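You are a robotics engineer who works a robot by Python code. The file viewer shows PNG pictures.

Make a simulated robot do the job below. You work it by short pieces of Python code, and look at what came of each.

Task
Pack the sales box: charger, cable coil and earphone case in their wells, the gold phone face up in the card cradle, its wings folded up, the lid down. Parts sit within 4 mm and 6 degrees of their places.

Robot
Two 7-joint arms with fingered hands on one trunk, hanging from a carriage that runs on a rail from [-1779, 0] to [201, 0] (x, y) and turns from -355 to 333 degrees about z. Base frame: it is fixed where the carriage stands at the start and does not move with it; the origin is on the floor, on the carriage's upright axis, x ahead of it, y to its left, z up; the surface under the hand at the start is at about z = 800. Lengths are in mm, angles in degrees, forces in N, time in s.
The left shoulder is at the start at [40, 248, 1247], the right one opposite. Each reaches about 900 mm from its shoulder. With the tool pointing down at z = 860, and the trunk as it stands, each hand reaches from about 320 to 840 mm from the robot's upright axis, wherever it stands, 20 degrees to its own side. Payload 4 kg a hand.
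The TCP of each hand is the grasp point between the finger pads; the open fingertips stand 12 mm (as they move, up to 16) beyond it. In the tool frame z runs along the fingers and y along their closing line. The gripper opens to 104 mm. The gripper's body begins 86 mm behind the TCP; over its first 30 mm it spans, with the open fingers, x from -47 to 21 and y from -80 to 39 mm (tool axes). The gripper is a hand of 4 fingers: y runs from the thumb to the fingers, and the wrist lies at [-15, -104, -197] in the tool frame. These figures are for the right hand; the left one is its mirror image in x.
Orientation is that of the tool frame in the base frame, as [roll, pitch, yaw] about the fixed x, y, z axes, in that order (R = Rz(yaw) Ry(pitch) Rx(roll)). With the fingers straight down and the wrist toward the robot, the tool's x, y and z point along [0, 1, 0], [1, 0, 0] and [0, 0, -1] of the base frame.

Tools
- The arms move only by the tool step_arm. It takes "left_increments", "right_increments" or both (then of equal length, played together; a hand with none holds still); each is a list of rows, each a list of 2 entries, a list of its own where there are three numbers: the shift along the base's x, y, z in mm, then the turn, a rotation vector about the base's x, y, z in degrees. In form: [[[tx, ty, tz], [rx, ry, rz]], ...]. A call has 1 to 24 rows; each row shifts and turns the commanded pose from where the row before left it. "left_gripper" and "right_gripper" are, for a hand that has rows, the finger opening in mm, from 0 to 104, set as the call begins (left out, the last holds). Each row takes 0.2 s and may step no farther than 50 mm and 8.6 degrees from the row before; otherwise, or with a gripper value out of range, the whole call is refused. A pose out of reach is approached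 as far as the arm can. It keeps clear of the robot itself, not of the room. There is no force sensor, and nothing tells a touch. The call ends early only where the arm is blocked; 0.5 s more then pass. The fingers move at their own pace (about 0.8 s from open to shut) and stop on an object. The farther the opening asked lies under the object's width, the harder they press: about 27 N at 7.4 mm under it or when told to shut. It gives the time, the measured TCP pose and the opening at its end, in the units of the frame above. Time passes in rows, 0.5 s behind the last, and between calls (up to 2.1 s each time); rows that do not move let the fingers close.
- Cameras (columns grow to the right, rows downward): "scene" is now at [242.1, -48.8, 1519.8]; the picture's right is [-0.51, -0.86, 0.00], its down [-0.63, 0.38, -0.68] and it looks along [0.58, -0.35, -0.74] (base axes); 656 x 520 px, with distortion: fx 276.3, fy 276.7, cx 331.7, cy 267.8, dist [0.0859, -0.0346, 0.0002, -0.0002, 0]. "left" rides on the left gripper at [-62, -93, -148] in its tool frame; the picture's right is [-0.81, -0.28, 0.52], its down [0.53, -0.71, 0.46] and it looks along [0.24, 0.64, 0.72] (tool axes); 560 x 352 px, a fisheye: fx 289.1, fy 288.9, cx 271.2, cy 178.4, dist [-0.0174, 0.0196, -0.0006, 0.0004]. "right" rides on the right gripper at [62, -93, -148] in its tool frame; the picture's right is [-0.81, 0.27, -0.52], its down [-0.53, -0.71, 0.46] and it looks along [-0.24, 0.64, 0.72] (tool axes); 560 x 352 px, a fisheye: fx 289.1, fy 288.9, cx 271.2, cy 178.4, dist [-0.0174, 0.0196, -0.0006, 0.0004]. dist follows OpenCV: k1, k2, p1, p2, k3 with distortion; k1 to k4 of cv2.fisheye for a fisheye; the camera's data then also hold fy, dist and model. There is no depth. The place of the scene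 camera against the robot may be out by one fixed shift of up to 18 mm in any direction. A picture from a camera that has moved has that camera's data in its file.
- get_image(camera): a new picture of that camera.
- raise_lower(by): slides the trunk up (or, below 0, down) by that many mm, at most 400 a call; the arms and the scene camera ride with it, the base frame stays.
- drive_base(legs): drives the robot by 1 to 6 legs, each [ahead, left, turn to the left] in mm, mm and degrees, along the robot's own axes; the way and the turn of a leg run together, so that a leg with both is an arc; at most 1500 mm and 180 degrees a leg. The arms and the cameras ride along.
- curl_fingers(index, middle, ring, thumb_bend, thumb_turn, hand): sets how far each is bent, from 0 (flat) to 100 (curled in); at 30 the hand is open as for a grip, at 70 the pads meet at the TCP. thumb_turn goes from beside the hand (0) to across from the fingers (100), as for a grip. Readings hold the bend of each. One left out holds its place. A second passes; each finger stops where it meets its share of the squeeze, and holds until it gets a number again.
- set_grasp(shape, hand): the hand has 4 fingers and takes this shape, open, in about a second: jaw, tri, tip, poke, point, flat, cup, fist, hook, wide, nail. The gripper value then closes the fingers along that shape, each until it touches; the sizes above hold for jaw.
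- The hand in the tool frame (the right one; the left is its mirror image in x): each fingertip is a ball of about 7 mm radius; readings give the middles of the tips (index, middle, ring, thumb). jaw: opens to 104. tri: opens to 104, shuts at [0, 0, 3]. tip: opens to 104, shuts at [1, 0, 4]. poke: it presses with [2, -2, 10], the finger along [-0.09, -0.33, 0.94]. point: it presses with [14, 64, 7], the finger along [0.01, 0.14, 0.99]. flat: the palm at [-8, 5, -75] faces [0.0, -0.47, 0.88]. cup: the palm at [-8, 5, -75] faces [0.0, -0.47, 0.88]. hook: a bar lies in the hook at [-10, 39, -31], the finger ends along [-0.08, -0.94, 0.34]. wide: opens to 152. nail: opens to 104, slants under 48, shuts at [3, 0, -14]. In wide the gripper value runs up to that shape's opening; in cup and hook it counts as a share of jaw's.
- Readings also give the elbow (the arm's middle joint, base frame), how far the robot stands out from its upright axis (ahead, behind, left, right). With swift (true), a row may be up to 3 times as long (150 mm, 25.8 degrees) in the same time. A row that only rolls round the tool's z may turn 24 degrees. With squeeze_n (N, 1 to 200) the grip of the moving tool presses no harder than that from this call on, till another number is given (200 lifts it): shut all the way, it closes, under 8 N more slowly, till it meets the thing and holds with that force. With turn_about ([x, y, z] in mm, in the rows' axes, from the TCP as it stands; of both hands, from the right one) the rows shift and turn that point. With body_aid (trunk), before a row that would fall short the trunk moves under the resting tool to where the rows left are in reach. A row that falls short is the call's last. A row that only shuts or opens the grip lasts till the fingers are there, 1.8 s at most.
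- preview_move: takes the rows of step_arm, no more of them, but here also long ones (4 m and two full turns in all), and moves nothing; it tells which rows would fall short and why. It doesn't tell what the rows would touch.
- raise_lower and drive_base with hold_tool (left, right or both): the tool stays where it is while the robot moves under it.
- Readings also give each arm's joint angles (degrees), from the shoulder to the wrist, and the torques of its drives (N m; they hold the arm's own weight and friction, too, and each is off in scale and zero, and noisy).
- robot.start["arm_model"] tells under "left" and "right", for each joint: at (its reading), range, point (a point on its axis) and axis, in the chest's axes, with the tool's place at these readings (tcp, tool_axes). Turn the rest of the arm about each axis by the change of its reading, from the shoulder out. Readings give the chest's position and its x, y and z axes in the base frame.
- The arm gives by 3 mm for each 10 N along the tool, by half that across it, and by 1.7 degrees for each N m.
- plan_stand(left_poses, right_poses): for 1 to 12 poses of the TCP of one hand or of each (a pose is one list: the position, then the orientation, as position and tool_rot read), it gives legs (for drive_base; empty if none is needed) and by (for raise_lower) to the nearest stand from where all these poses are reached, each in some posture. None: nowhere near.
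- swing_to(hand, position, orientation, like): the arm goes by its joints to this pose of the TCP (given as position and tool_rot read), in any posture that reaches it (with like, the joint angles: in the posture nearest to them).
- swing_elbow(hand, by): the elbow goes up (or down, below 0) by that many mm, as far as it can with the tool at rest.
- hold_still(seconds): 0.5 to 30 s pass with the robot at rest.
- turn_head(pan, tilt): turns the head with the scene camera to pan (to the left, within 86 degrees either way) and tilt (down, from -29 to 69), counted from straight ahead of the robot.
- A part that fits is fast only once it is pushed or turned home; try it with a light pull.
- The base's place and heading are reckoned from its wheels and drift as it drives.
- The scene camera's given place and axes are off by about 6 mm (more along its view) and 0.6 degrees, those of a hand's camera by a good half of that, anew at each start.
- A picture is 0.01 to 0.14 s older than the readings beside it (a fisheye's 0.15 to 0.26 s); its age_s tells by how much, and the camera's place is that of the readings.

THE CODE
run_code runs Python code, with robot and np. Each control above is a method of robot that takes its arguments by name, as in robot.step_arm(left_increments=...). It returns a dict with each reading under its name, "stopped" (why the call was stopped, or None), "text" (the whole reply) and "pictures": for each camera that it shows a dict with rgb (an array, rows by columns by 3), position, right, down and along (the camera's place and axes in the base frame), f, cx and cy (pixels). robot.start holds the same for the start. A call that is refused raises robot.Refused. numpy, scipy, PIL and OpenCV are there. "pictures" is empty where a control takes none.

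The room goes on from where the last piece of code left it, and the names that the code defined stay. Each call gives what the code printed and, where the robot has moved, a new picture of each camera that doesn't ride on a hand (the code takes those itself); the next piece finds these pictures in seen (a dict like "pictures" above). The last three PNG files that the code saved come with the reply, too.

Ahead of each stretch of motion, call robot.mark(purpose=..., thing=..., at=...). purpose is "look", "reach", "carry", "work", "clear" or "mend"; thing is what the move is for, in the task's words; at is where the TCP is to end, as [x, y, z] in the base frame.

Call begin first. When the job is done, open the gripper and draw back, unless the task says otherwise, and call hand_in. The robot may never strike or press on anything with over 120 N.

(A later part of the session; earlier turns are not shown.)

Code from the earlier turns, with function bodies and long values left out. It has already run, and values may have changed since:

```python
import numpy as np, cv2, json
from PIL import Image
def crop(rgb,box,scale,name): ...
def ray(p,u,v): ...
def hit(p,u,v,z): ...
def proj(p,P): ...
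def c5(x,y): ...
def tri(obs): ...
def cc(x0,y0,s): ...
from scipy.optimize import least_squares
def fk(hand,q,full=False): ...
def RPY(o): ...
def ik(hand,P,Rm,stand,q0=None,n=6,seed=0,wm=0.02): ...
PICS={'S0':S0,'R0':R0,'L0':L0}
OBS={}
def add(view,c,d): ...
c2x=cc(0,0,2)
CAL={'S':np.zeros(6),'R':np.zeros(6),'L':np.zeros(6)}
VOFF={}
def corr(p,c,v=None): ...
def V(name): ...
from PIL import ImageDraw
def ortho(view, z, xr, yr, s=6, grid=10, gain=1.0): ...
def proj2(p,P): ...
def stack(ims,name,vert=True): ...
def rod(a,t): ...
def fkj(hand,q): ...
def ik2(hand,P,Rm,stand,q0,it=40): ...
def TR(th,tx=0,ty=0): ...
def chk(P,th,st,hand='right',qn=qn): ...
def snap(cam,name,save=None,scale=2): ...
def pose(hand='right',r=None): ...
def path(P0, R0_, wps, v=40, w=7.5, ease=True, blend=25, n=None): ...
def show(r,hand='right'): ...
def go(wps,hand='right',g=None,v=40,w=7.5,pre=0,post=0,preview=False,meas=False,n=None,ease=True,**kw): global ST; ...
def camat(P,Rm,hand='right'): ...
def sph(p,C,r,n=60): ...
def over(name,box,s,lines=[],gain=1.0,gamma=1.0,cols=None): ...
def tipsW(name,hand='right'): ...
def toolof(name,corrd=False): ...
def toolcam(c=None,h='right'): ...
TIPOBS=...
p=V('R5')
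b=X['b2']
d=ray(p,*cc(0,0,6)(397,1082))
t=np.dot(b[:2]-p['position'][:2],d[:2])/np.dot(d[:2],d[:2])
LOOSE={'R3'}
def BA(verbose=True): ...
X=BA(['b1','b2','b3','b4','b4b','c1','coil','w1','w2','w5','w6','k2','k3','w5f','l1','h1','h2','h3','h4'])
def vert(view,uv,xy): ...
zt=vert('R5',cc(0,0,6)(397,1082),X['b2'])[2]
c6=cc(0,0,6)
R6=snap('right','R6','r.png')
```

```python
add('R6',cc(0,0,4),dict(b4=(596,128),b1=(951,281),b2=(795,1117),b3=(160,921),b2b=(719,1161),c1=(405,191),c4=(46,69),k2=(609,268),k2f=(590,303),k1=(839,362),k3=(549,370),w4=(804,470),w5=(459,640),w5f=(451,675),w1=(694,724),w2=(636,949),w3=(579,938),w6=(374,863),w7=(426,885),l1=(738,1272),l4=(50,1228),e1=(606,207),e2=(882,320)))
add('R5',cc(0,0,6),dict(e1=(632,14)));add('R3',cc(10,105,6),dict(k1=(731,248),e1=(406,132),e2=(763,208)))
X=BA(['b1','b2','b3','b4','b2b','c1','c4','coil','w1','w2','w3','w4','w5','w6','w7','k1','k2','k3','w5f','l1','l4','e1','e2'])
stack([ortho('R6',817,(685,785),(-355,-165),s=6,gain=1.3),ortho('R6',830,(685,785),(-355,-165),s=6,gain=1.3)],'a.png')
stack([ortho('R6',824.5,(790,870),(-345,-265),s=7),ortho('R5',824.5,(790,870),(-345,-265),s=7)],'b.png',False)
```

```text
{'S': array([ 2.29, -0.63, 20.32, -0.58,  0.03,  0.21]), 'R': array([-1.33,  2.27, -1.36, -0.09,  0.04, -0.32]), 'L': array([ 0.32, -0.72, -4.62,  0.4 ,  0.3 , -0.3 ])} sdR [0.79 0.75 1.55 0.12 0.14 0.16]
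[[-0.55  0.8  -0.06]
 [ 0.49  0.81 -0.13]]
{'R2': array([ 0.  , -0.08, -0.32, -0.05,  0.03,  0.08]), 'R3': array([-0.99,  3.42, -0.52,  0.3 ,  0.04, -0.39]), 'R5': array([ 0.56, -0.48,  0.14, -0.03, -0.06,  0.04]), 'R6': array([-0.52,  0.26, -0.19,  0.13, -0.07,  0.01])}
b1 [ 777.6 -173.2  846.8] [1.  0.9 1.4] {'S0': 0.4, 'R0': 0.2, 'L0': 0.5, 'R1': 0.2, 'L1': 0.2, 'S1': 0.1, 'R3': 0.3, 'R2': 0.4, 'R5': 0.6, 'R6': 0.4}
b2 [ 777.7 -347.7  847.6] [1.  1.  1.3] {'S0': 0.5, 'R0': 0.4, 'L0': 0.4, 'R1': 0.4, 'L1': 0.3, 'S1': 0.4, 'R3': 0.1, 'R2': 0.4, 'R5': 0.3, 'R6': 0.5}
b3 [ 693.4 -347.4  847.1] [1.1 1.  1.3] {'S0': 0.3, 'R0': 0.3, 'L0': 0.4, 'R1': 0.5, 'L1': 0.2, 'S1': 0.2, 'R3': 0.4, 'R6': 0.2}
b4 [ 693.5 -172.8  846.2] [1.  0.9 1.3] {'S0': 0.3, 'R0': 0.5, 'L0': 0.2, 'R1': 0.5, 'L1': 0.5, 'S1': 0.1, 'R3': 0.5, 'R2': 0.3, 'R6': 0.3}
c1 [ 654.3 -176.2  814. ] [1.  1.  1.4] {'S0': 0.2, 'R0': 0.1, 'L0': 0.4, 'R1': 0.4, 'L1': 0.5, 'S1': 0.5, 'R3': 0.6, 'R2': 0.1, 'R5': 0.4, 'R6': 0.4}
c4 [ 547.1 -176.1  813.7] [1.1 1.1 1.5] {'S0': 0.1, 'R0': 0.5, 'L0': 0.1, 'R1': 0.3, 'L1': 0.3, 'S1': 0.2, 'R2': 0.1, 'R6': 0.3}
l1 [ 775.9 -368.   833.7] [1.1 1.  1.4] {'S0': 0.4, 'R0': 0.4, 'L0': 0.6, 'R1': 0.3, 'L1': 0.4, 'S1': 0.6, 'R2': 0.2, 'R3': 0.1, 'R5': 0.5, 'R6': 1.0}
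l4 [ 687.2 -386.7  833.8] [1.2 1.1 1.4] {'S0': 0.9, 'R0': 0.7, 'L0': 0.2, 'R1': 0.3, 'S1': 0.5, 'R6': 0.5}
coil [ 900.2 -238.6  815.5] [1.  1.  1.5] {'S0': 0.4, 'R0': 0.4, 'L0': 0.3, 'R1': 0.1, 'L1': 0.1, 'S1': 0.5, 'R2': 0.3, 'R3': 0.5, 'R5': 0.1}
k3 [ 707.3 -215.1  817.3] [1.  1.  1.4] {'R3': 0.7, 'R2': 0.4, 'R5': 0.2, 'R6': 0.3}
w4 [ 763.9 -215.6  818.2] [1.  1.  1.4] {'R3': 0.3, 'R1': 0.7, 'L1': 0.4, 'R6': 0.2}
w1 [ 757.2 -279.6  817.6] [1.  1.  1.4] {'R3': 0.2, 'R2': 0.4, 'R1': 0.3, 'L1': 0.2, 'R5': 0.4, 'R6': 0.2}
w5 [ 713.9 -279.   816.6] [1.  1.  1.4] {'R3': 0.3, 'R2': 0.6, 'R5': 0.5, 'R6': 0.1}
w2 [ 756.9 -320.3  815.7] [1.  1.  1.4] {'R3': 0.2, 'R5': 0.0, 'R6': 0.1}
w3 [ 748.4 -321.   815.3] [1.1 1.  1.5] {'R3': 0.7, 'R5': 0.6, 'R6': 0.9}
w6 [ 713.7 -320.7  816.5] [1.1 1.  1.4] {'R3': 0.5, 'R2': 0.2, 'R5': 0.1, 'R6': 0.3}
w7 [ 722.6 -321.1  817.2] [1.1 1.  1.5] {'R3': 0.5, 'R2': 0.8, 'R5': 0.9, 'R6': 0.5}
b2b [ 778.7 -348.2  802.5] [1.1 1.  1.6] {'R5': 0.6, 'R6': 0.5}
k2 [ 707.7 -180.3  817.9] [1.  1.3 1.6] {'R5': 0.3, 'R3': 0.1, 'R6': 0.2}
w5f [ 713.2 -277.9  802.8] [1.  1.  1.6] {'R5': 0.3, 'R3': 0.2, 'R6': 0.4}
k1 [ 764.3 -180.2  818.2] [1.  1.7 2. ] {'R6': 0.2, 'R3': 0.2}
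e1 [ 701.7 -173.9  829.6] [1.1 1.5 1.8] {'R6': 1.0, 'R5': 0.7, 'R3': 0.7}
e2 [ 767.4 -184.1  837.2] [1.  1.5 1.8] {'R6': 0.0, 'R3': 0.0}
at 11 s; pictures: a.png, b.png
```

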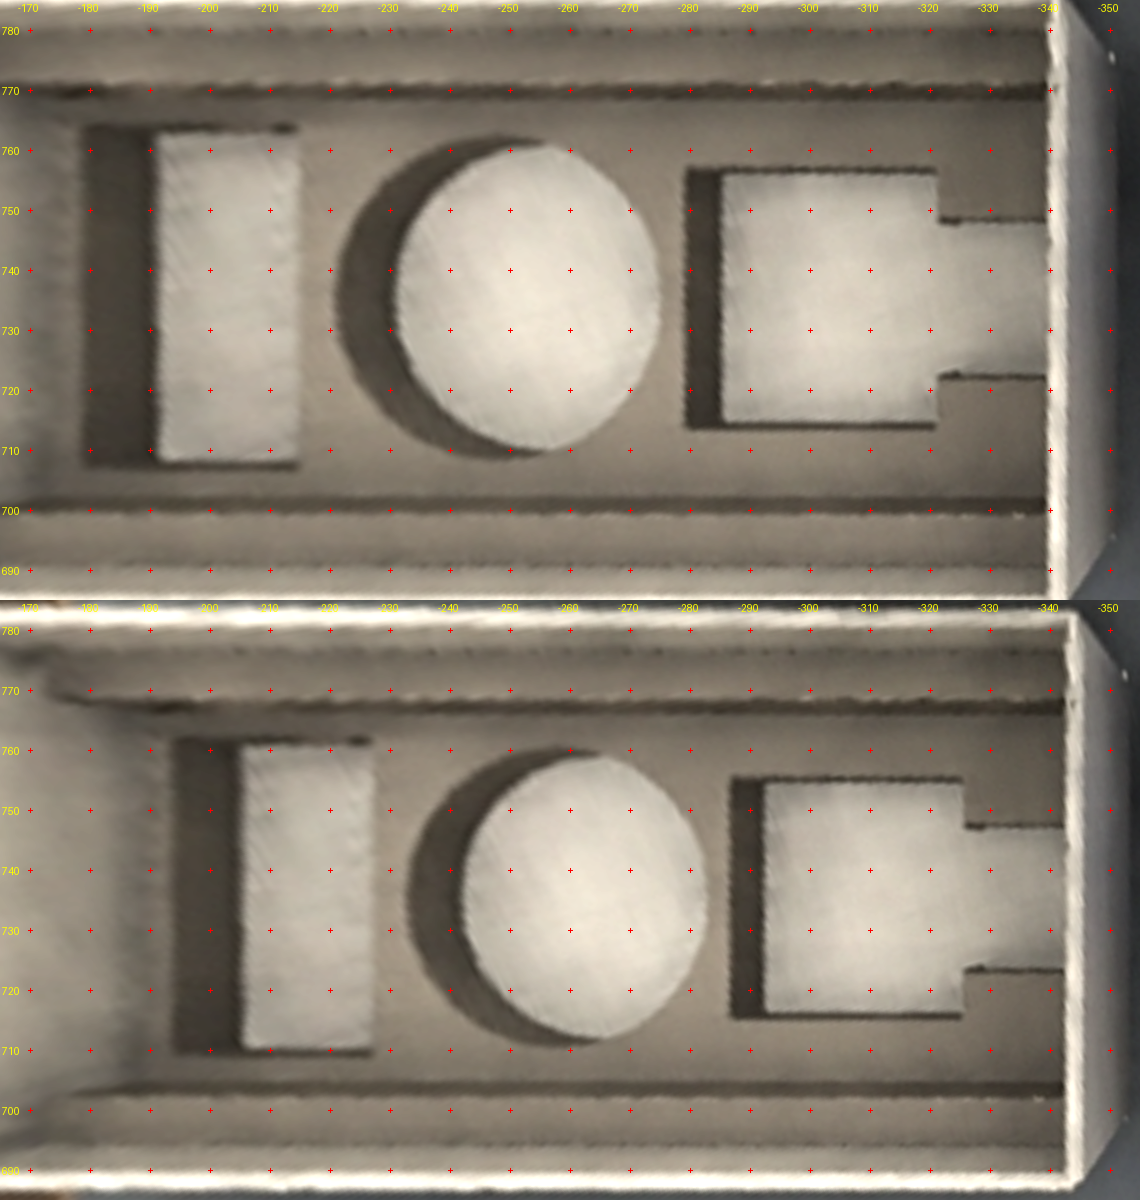

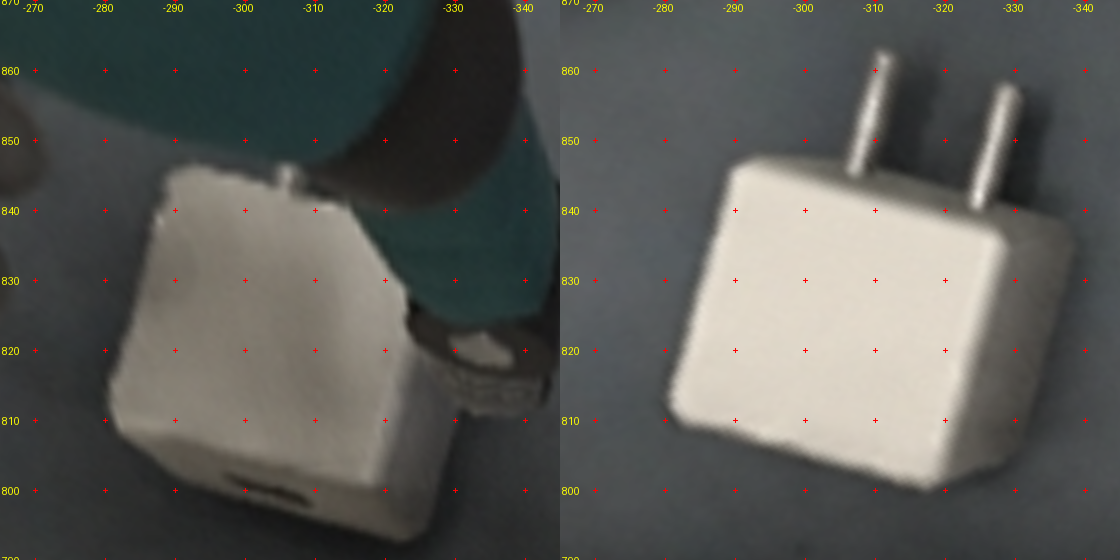

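```python
r=go([((823.3,-303.9,823.8),TR(74.3))],v=10)
r=go([],g=0,post=3,squeeze_n=10)
R7=snap('right','R7','r.png'); crop(R7['rgb'],(190,130,350,310),6,'a.png'); print(toolof('R7')[0])
```

```text
t 12.5 stopped None P [823.1, -304.1, 822.4] R [-179.8, -0.2, 164.2] open 55.1 
 tips [[7.2, 35.1, 3.8], [-9.2, 34.7, 3.6], [-24.7, -7.5, -54.7], [0.2, -36.0, 2.9]] bend [48.0, 49.0, 95.0, 49.0, 100.0] 
 q [15.8, 68.7, -29.3, 76.0, 109.1, -57.8, -73.0] tq [9.2, 14.44, 8.31, 2.52, 0.43, 0.21, 0.0] elbow [479.3, -475.8, 1125.8] chest [198.2, 0.4, 1247.5]
t 14.4 stopped None P [823.2, -303.9, 822.5] R [-179.8, -0.1, 164.2] open 36.3 
 tips [[8.1, 23.6, 4.8], [-9.0, 23.3, 4.6], [-24.9, -6.9, -61.8], [-0.2, -28.6, 3.2]] bend [57.0, 57.0, 100.0, 55.0, 100.0] 
 q [15.8, 68.7, -29.3, 76.1, 109.1, -57.8, -73.0] tq [9.01, 14.69, 8.65, 2.84, 0.48, 0.29, 0.05] elbow [479.3, -475.8, 1125.8] chest [198.3, 0.4, 1247.5]
[ 824.16 -304.4   823.75]
at 14 s; pictures: scene, r.png, a.png
```

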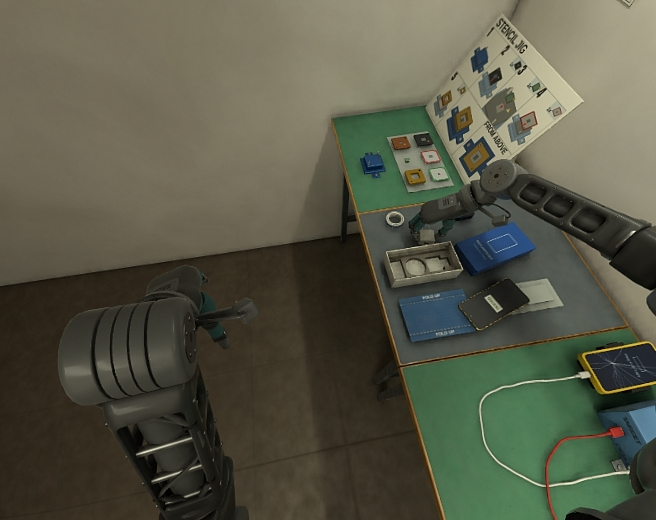

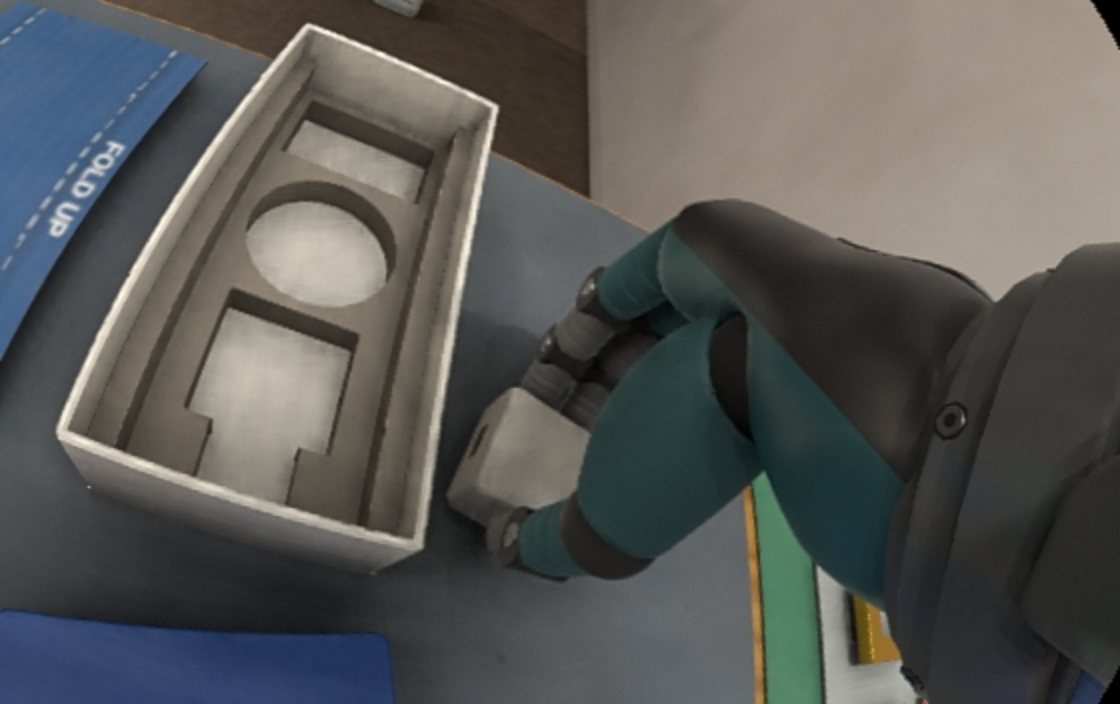

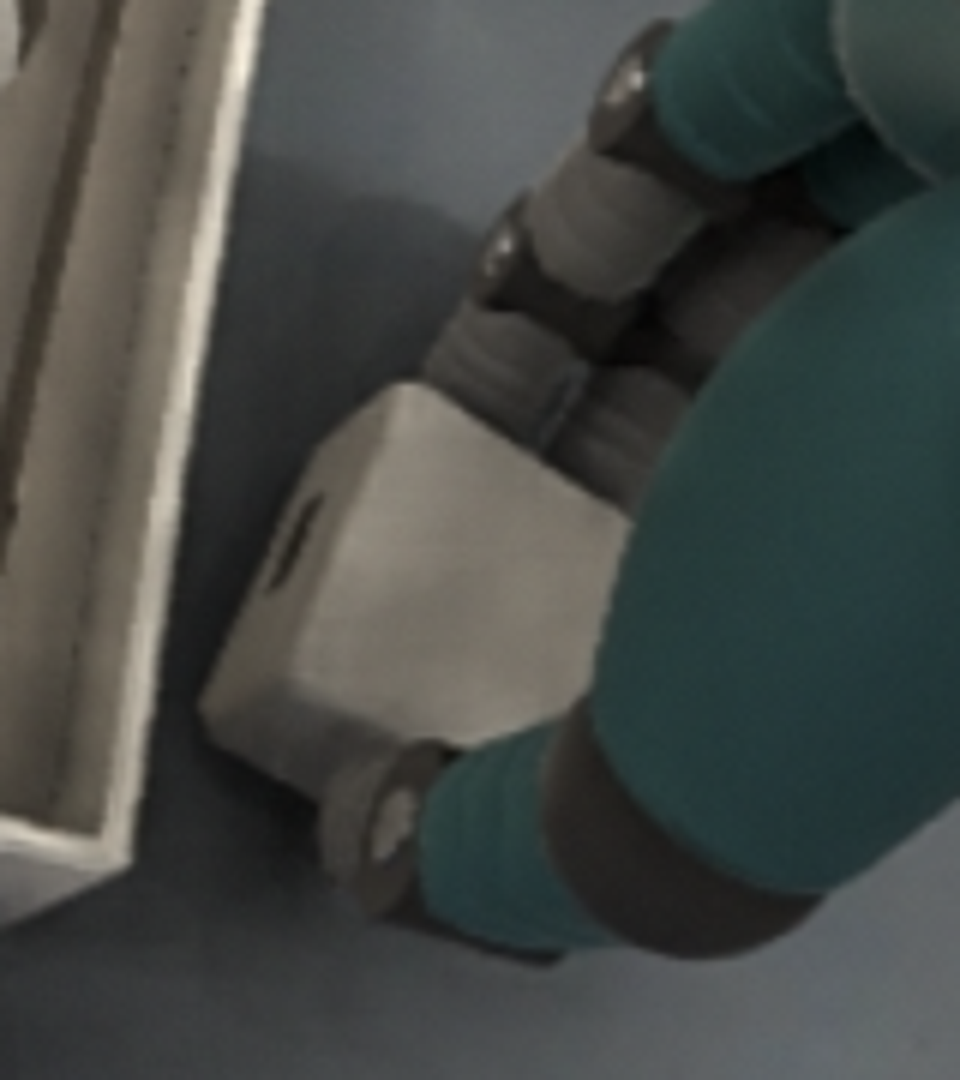

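```python
def onplane(p,uv,ax,val):
    d=ray(p,*uv); return p['position']+d*(val-p['position'][ax])/d[ax]
tc=toolcam(); c7b=cc(190,130,6)
print('R7 thumb IP',onplane(tc,c7b(392,828),0,8),'idx DIP',onplane(tc,c7b(500,258),0,14.5),'PIP',onplane(tc,c7b(622,88),0,16))
c3=cc(210,130,6)
print('R3 thumb IP',onplane(tc,c3(258,882),0,8),'idx DIP',onplane(tc,c3(411,190),0,14),'PIP',onplane(tc,c3(532,48),0,15.5))
robot.mark(purpose='carry',thing='charger',at=[738,-300,838])
wp=[((823,-304,868),TR(74.3)),((815,-303,888),TR(66)),((745,-300,888),TR(6)),((738,-300,872),TR(0))]
go(wp,preview=True,v=28)
r=go(wp,v=28,post=2)
R8=snap('right','R8','r.png'); crop(R8['rgb'],(130,130,350,350),6,'a.png'); print(toolof('R8')[0])
```

```text
R7 thumb IP [  8.   -37.04 -15.32] idx DIP [14.5  36.75 -4.99] PIP [ 16.    47.59 -27.54]
R3 thumb IP [  8.   -42.78 -16.44] idx DIP [14.   48.87 -5.05] PIP [ 15.5   52.37 -30.89]
13 every row is in reach
right fingertips at the last pose, as now bent (base frame): [[762.0, -292.0, 868.0], [762.0, -309.0, 868.0], [731.0, -325.0, 934.0], [710.0, -300.0, 869.0]]
t 17.6 stopped None P [739.1, -299.7, 872.0] R [-179.9, -0.1, 89.9] open 35.5 
 tips [[9.5, 23.8, 3.9], [-9.0, 23.3, 4.6], [-25.7, -4.0, -65.3], [-0.2, -28.6, 3.2]] bend [57.0, 57.0, 100.0, 55.0, 100.0] 
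 q [14.7, 99.6, -52.3, 123.8, 27.7, -40.1, 86.9] tq [4.98, 13.16, 7.75, 0.95, -0.34, 0.26, -0.01] elbow [440.7, -520.8, 1284.2] chest [198.3, -0.0, 1248.6]
[ 739.11 -300.82  871.72]
at 18 s; pictures: scene, r.png, a.png
```

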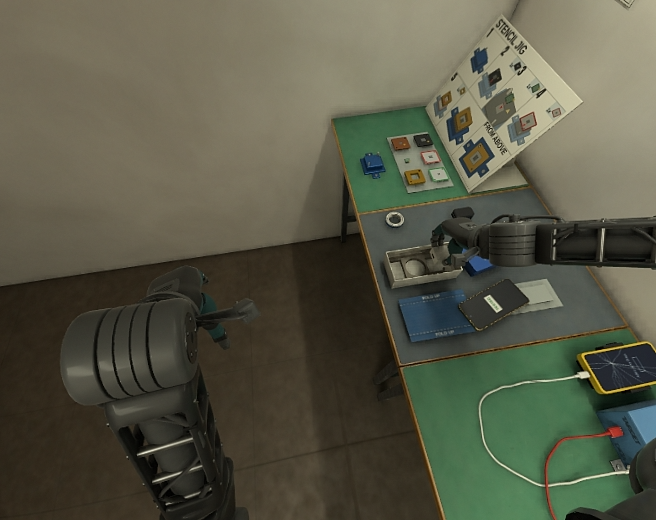

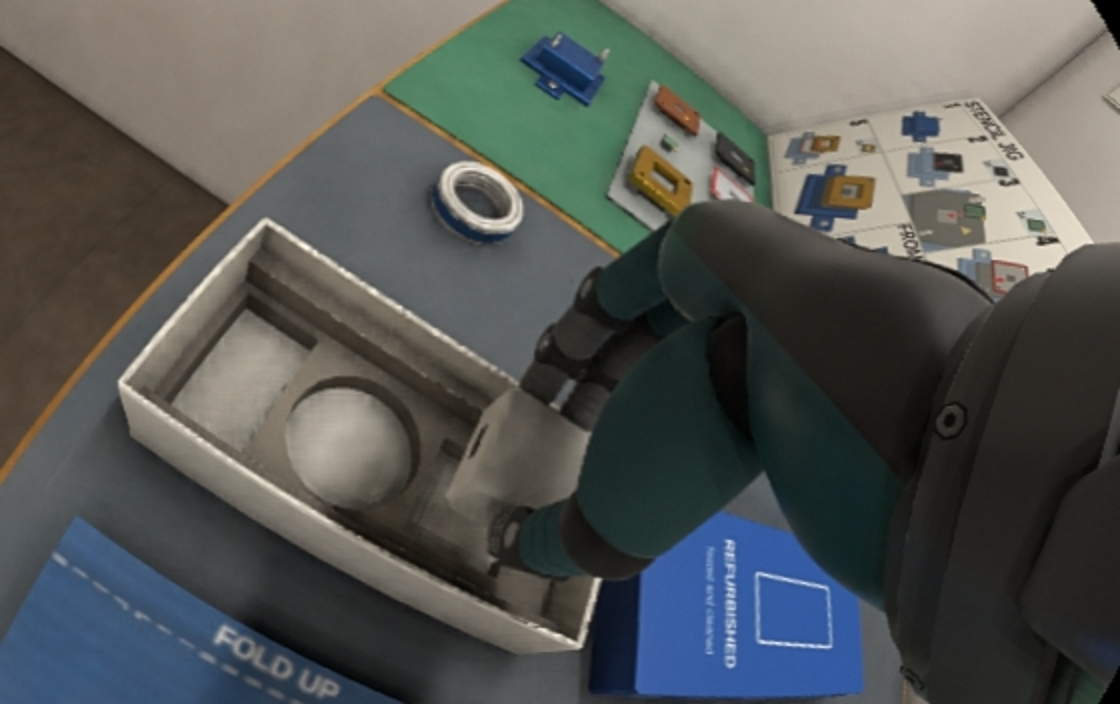

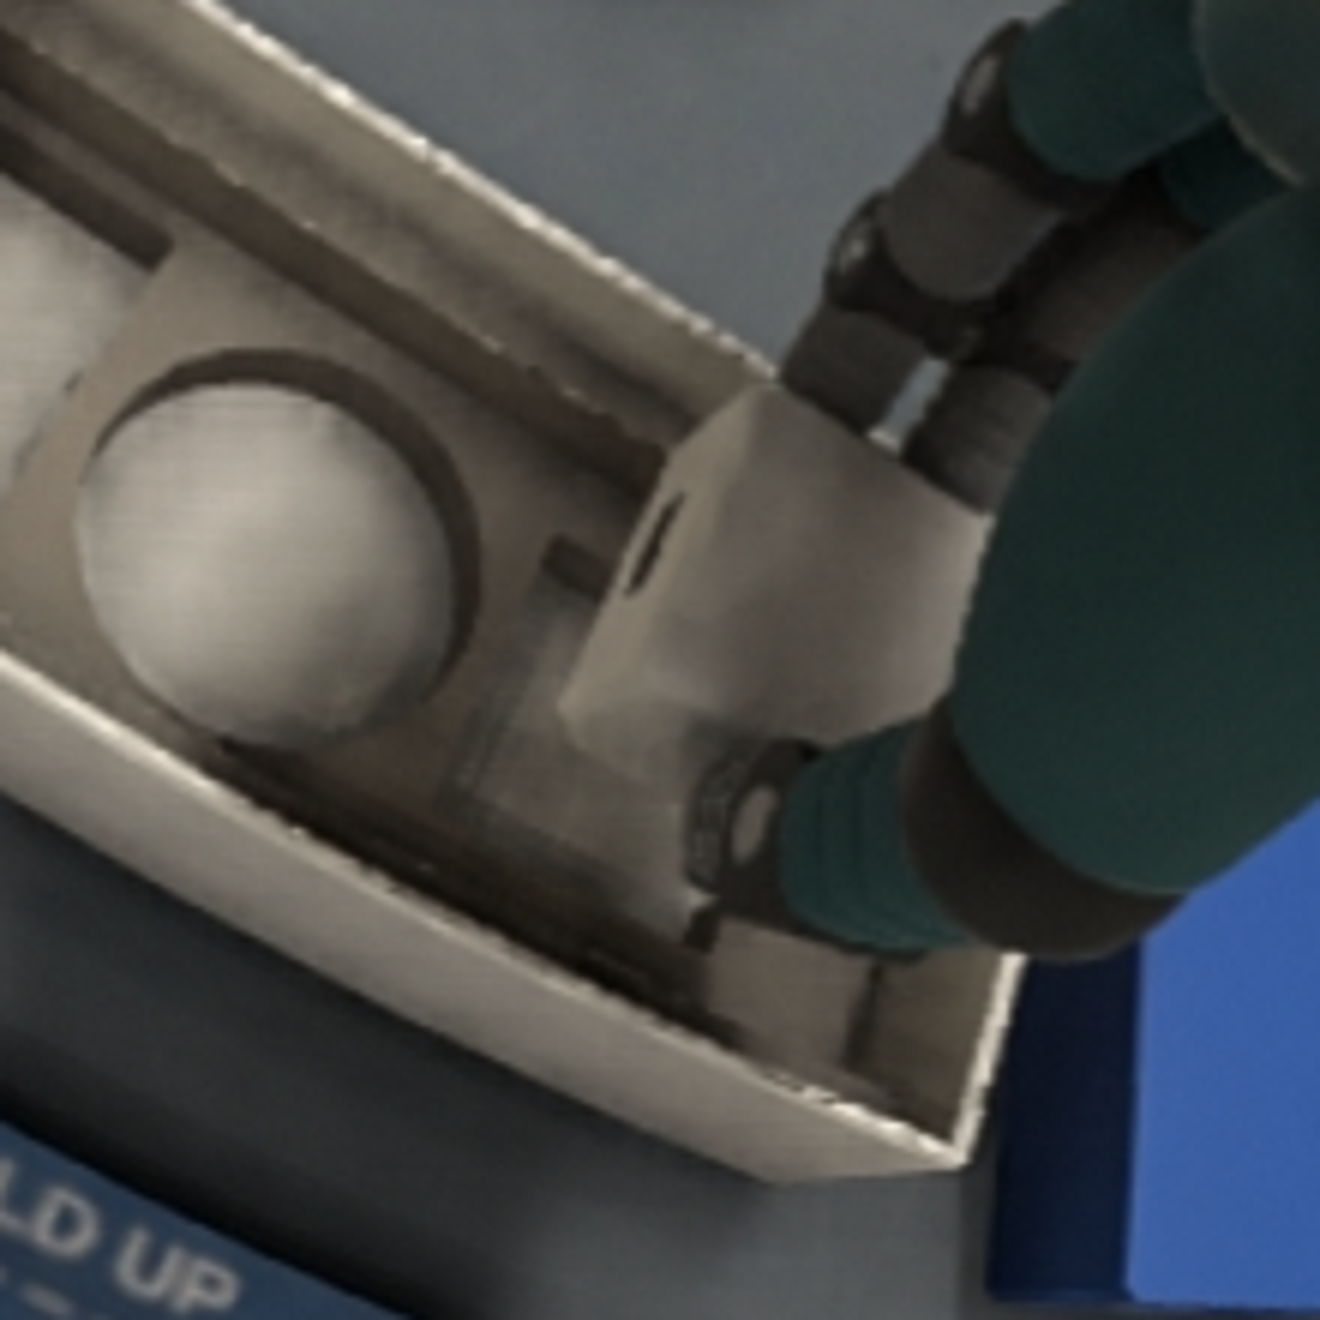

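```python
def camat(P,Rm,hand='right'):
    p=toolcam(h=hand); p['position']=np.array(P)+Rm@p['position']
    for k in('right','down','along'): p[k]=Rm@p[k]
    return p
tg=[[735,-300,840],[735,-300,900],[778,-173,847],[693,-173,847],[654,-176,814],[547,-176,814],[547,-345,814],[605,-400,818]]
for P,th,tx in [((770,-50,840),-55,0),((770,-50,840),-70,0),((770,-60,840),-70,15),((780,-70,850),-70,20),((760,-70,850),-75,20)]:
    Rm=TR(th,-tx); p=camat(P,Rm,'left'); e,m,q,el=ik2('left',P,Rm,(198,20,1248),[40,20,-40,70,20,-60,-20],it=80)
    print(P,th,tx,'z',Rm[:,2],'cam',p['position'].round(),round(e,1),round(m),q.round(),'\n   ',proj(p,tg).round().tolist())
```

```text
(770, -50, 840) -55 0 z [ 0. -0. -1.] cam [662.  -9. 989.] 0.0 11 [ 60. -12. -78.  48.  68. -48. -21.] 
    [[352.0, 6.0], [329.0, -41.0], [291.0, 87.0], [392.0, 69.0], [447.0, 92.0], [569.0, 85.0], [508.0, -17.0], [452.0, -33.0]]
(770, -50, 840) -70 0 z [ 0. -0. -1.] cam [676.  18. 989.] 0.0 5 [ 61. -18. -76.  35.  83. -53. -48.] 
    [[299.0, 20.0], [273.0, -20.0], [259.0, 99.0], [350.0, 63.0], [403.0, 75.0], [508.0, 44.0], [435.0, -25.0], [383.0, -29.0]]
(770, -60, 840) -70 15 z [ 0.09 -0.24 -0.97] cam [664.  41. 959.] 0.0 12 [ 54. -11. -69.  44.  90. -46. -59.] 
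    [[322.0, 60.0], [296.0, 20.0], [276.0, 127.0], [361.0, 89.0], [415.0, 101.0], [520.0, 62.0], [451.0, 12.0], [404.0, 14.0]]
(780, -70, 850) -70 20 z [ 0.12 -0.32 -0.94] cam [671.  40. 957.] 0.0 10 [ 54. -13. -66.  40.  95. -45. -67.] 
    [[340.0, 78.0], [315.0, 37.0], [295.0, 144.0], [381.0, 106.0], [435.0, 118.0], [538.0, 77.0], [468.0, 29.0], [420.0, 32.0]]
(760, -70, 850) -75 20 z [ 0.09 -0.33 -0.94] cam [661.  49. 957.] 0.0 12 [ 52. -11. -66.  44.  95. -49. -69.] 
    [[313.0, 91.0], [287.0, 53.0], [269.0, 157.0], [350.0, 116.0], [403.0, 126.0], [502.0, 79.0], [436.0, 37.0], [391.0, 43.0]]
at 18 s; pictures: none, as the robot has not moved
```

```python
robot.mark(purpose='look',thing='sales box',at=[775,-60,860])
wp=[((775,-60,860),TR(-66,-24))]
rr=go(wp,hand='left',preview=True)
if 'every row is in reach' in rr['text']:
    r=go(wp,hand='left',post=2); show(r)
    L9=snap('left','L9','l.png'); R9=snap('right','R9'); crop(L9['rgb'],(270,0,560,190),5,'a.png')
```

```text
14 every row is in reach
left fingertips at the last pose, as now bent (base frame): [[791.0, -113.0, 881.0], [807.0, -107.0, 880.0], [823.0, -99.0, 884.0], [753.0, -12.0, 834.0]]
t 21.1 stopped None P [774.3, -60.3, 860.2] R [155.9, 0.1, 24.1] open 103.9 
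 tips [[-6.1, 58.1, 2.7], [10.4, 59.3, 4.0], [28.1, 60.6, -0.7], [-0.1, -58.9, 1.0]] bend [30.0, 30.0, 30.0, 30.0, 97.0] 
 q [47.7, -7.2, -61.2, 52.9, 86.5, -42.2, -59.4] tq [17.74, -7.8, 4.12, 6.96, 0.48, 0.46, 0.0] elbow [405.2, 268.0, 1042.6] chest [197.0, 1.2, 1246.0]
t 21.1 stopped None P [738.9, -300.0, 871.8] R [-179.9, -0.1, 90.0] open 35.4 
 tips [[9.5, 23.8, 3.9], [-9.0, 23.3, 4.6], [-25.7, -4.0, -65.3], [1.0, -28.5, 3.4]] bend [57.0, 57.0, 100.0, 55.0, 100.0] 
 q [14.8, 99.9, -52.2, 124.0, 28.1, -40.1, 86.7] tq [5.4, 12.95, 7.41, 1.04, -0.43, 0.26, 0.04] elbow [440.7, -520.8, 1284.2] chest [197.0, 1.2, 1246.0]
at 21 s; pictures: scene, l.png, a.png
```

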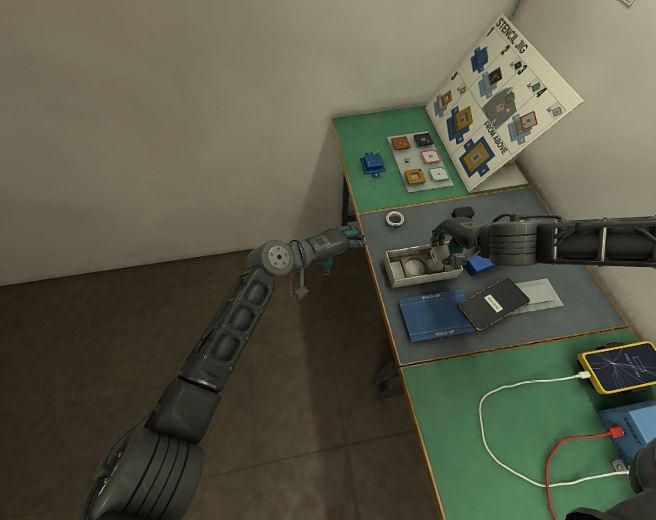

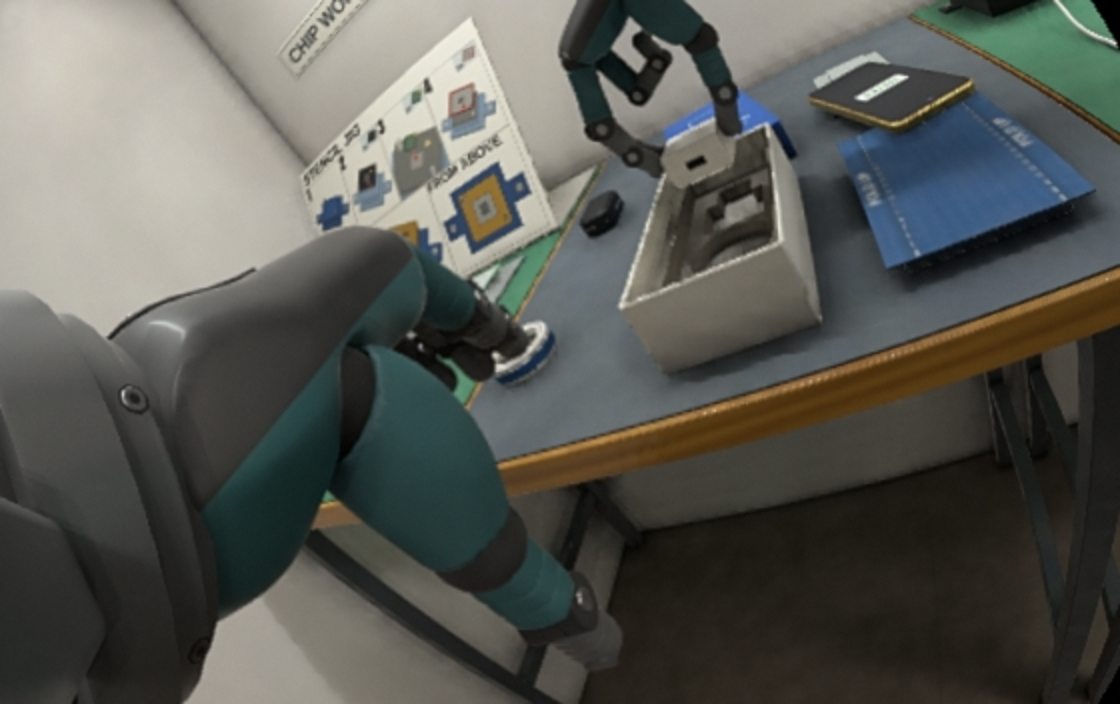

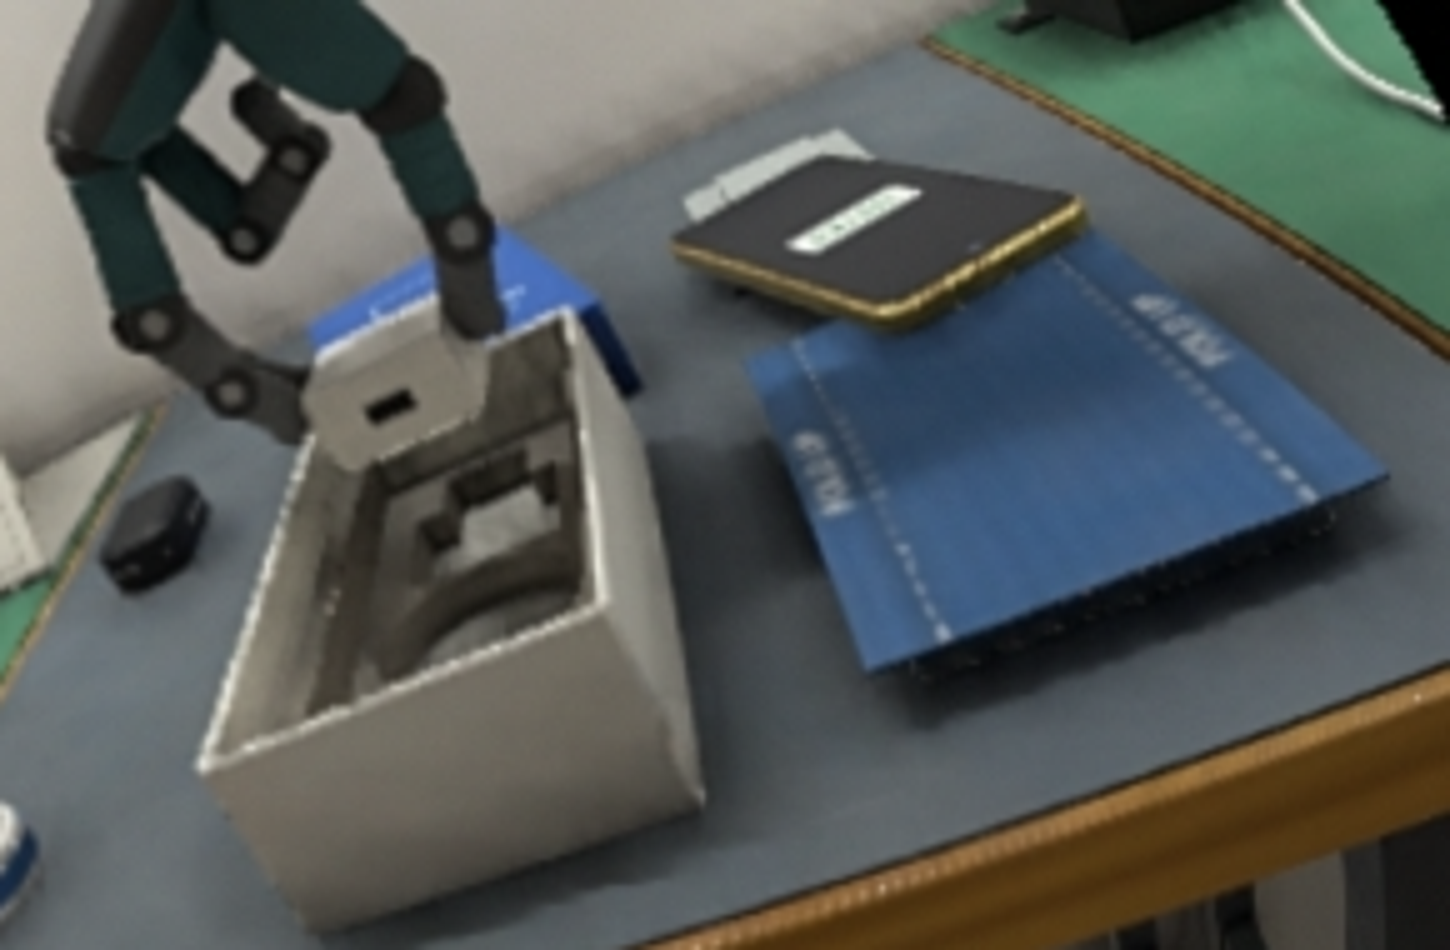

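```python
crop(R9['rgb'],(20,70,320,352),5,'a.png')
add('L9',cc(270,0,5),dict(b1=(203,768),b4=(602,603),b3=(570,311),b4b=(704,803),c1=(868,673),c4=(1391,477),c2=(744,359),lab=(853,218)))
add('R9',c2x,dict(b1=(266,222),b4=(121,383),b3=(582,644),c1=(77,516),coil=(481,195),w1=(444,437),w4=(319,341),k1=(246,294),l1=(722,513),l4=(638,696)))
```

```text
at 21 s; pictures: a.png
```

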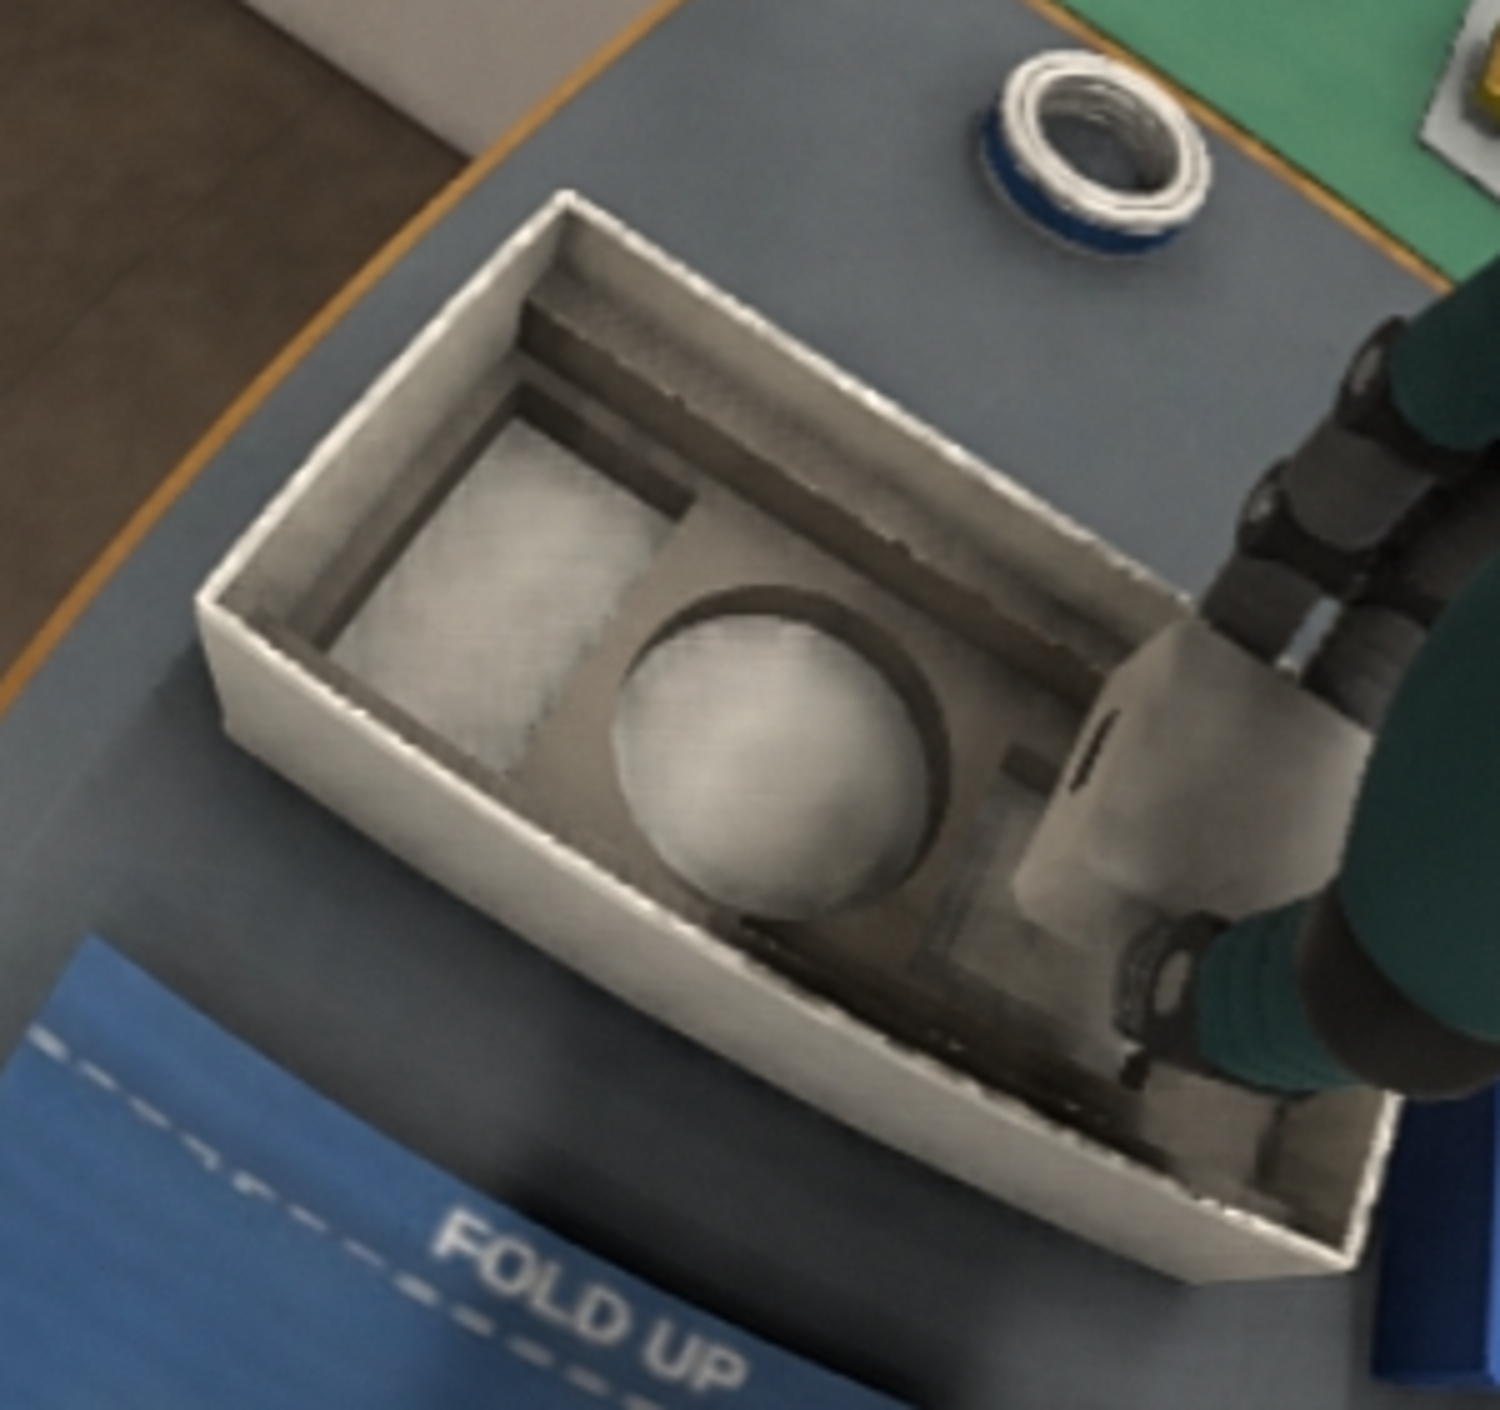

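```python
c9=cc(20,70,5); cl9=cc(270,0,5)
add('R9',c9,dict(b1=(566,198),b4=(205,600),b3=(1350,1264),c1=(90,931),coil=(1105,135),w1=(1013,743),w4=(699,494),k1=(521,379),e2=(528,299),b4b=(223,733)))
OBS['l1'].pop('R9');OBS['l4'].pop('R9'); OBS['e2'].pop('R3')
X=BA(['b1','b2','b3','b4','b4b','c1','c2','c4','coil','w1','w5','k1','e2','lab'])
P9,Rm9=toolof('R9',True); print('tool',P9)
for n,a,b in [('usb',(1095,750),(390,406)),('PIP',(1364,371),(156,323)),('DIP',(1262,510),(230,393)),('IP',(1172,980),(462,234))]:
    Pw,e=tri([(V('R9'),c9(*a)),(V('L9'),cl9(*b))]); print(n,Pw,e,'tool',Rm9.T@(Pw-P9))
def rect(view,O,U,Wv,ur,wr,s=6,grid=10,gamma=1.0):
    p=V(view) if isinstance(view,str) else view
    W=int(abs(ur[1]-ur[0])*s);H=int(abs(wr[1]-wr[0])*s); su=np.sign(ur[1]-ur[0]);sw=np.sign(wr[1]-wr[0])
    uu=ur[0]+su*(np.arange(W)+.5)/s; ww=wr[0]+sw*(np.arange(H)+.5)/s; A,B=np.meshgrid(uu,ww)
    P=np.array(O,float)+A.reshape(-1,1)*np.array(U,float)+B.reshape(-1,1)*np.array(Wv,float)
    uv=proj2(p,P).astype(np.float32).reshape(H,W,2); im=cv2.remap(p['rgb'],uv[...,0],uv[...,1],cv2.INTER_CUBIC)
    im=Image.fromarray((255*(im/255.)**gamma).astype(np.uint8)); d=ImageDraw.Draw(im)
    g=lambda r_:range(int(np.ceil(min(r_)/grid)*grid),int(max(r_))+1,grid)
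    for a in g(ur):
        u=abs(a-ur[0])*s; d.text((u-10,2),str(a),fill=(255,255,0))
        for b in g(wr):
            v=abs(b-wr[0])*s; d.line([u-2,v,u+2,v],fill=(255,0,0));d.line([u,v-2,u,v+2],fill=(255,0,0))
    for b in g(wr): d.text((2,abs(b-wr[0])*s-5),str(b),fill=(255,255,0))
    return im
stack([rect('L9',[0,y,0],[1,0,0],[0,0,1],(810,680),(950,830),s=5,gamma=.7) for y in(-281,-292,-300)],'a.png',False)
rect('L9',[0,-177,0],[1,0,0],[0,0,1],(670,530),(830,785),s=9,gamma=.45).save('b.png')
```

```text
{'S': array([ 2.88, -1.01, 20.62, -0.59,  0.03,  0.21]), 'R': array([-1.4 ,  2.38, -1.23, -0.06,  0.09, -0.32]), 'L': array([ 1.01, -1.23, -5.21,  0.46,  0.28, -0.3 ])} sdR [0.7  0.67 1.06 0.11 0.13 0.13]
[[-0.36  0.79 -0.01]
 [ 0.6   0.79 -0.09]]
{'L9': array([-0.32, -0.01,  0.14, -0.08,  0.03, -0.07]), 'R2': array([ 0.02, -0.16, -0.37, -0.05,  0.04,  0.09]), 'R3': array([-1.15,  3.09, -0.39,  0.34, -0.01, -0.35]), 'R5': array([ 0.5 , -0.54,  0.32, -0.03, -0.09,  0.05]), 'R6': array([-0.39,  0.12,  0.02,  0.13, -0.07,  0.02]), 'R9': array([ 0.2 ,  0.28, -0.29,  0.05, -0.05, -0.03])}
b1 [ 777.7 -173.5  847. ] [0.6 0.6 1. ] {'S0': 0.5, 'R0': 0.2, 'L0': 0.6, 'R1': 0.3, 'L1': 0.3, 'S1': 0.1, 'R3': 0.5, 'R2': 0.4, 'R5': 0.5, 'R6': 0.3, 'L9': 0.3, 'R9': 0.6}
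b2 [ 777.9 -347.8  847.9] [0.7 0.6 1.1] {'S0': 0.5, 'R0': 0.4, 'L0': 0.4, 'R1': 0.3, 'L1': 0.3, 'S1': 0.5, 'R3': 0.1, 'R2': 0.4, 'R5': 0.3, 'R6': 0.5}
b3 [ 693.7 -347.6  847.2] [0.8 0.7 1. ] {'S0': 0.3, 'R0': 0.2, 'L0': 0.4, 'R1': 0.6, 'L1': 0.2, 'S1': 0.2, 'R3': 0.4, 'R6': 0.3, 'L9': 0.6, 'R9': 0.4}
b4 [ 693.9 -173.4  846.9] [0.6 0.6 1.1] {'S0': 0.4, 'R0': 0.7, 'L0': 0.3, 'R1': 0.3, 'L1': 0.5, 'S1': 0.2, 'R3': 0.6, 'R2': 0.5, 'R6': 0.3, 'L9': 0.6, 'R9': 0.5}
b4b [ 692.4 -172.4  802.4] [0.7 0.6 1.1] {'S0': 0.5, 'R0': 1.0, 'L0': 0.4, 'R1': 0.7, 'L1': 0.1, 'S1': 0.3, 'L9': 0.2, 'R9': 0.4}
c1 [ 654.7 -176.3  814.1] [0.7 0.6 1.1] {'S0': 0.3, 'R0': 0.1, 'L0': 0.5, 'R1': 0.6, 'L1': 0.7, 'S1': 0.5, 'R3': 0.5, 'R2': 0.0, 'R5': 0.4, 'R6': 0.3, 'L9': 0.2, 'R9': 0.4}
c2 [ 653.9 -344.7  814.3] [0.9 0.8 1.2] {'S0': 0.5, 'R0': 0.3, 'L0': 0.0, 'R1': 0.5, 'S1': 0.2, 'L9': 0.4}
c4 [ 547.4 -176.4  813.8] [0.8 0.8 1.1] {'S0': 0.2, 'R0': 0.4, 'L0': 0.1, 'R1': 0.4, 'L1': 0.3, 'S1': 0.2, 'R2': 0.1, 'R6': 0.4, 'L9': 0.3}
lab [ 602.7 -396.8  822.8] [1.  0.9 1.3] {'S0': 0.1, 'R0': 0.3, 'L0': 0.3, 'R1': 0.2, 'S1': 0.2, 'L9': 0.3}
coil [ 900.4 -238.5  815.8] [0.8 0.7 1.2] {'S0': 0.3, 'R0': 0.3, 'L0': 0.4, 'R1': 0.0, 'L1': 0.2, 'S1': 0.5, 'R2': 0.1, 'R3': 0.5, 'R5': 0.2, 'R9': 0.6}
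w1 [ 757.4 -279.7  817.8] [0.7 0.6 1.1] {'R3': 0.2, 'R2': 0.5, 'R1': 0.2, 'L1': 0.2, 'R5': 0.3, 'R6': 0.2, 'R9': 0.2}
w5 [ 714.2 -279.2  816.8] [0.7 0.7 1.2] {'R3': 0.3, 'R2': 0.6, 'R5': 0.5, 'R6': 0.1}
k1 [ 764.5 -179.5  817.5] [0.7 0.7 1.2] {'R6': 0.4, 'R3': 0.1, 'R9': 0.2}
e2 [ 769.1 -175.4  830.6] [0.7 0.7 1.2] {'R6': 0.1, 'R9': 0.1}
tool [ 739.12 -300.62  871.37]
usb [ 736.57 -280.44  863.59] [0.1 0.1] tool [20.19 -2.51  7.77]
PIP [ 774.99 -280.24  908.57] [0.01 0.01] tool [ 20.31  35.79 -37.32]
DIP [ 769.88 -282.9   883.63] [0.4 0.4] tool [ 17.68  30.74 -12.36]
IP [ 701.17 -290.19  890.91] [0.09 0.09] tool [ 10.46 -37.99 -19.44]
at 21 s; pictures: a.png, b.png
```

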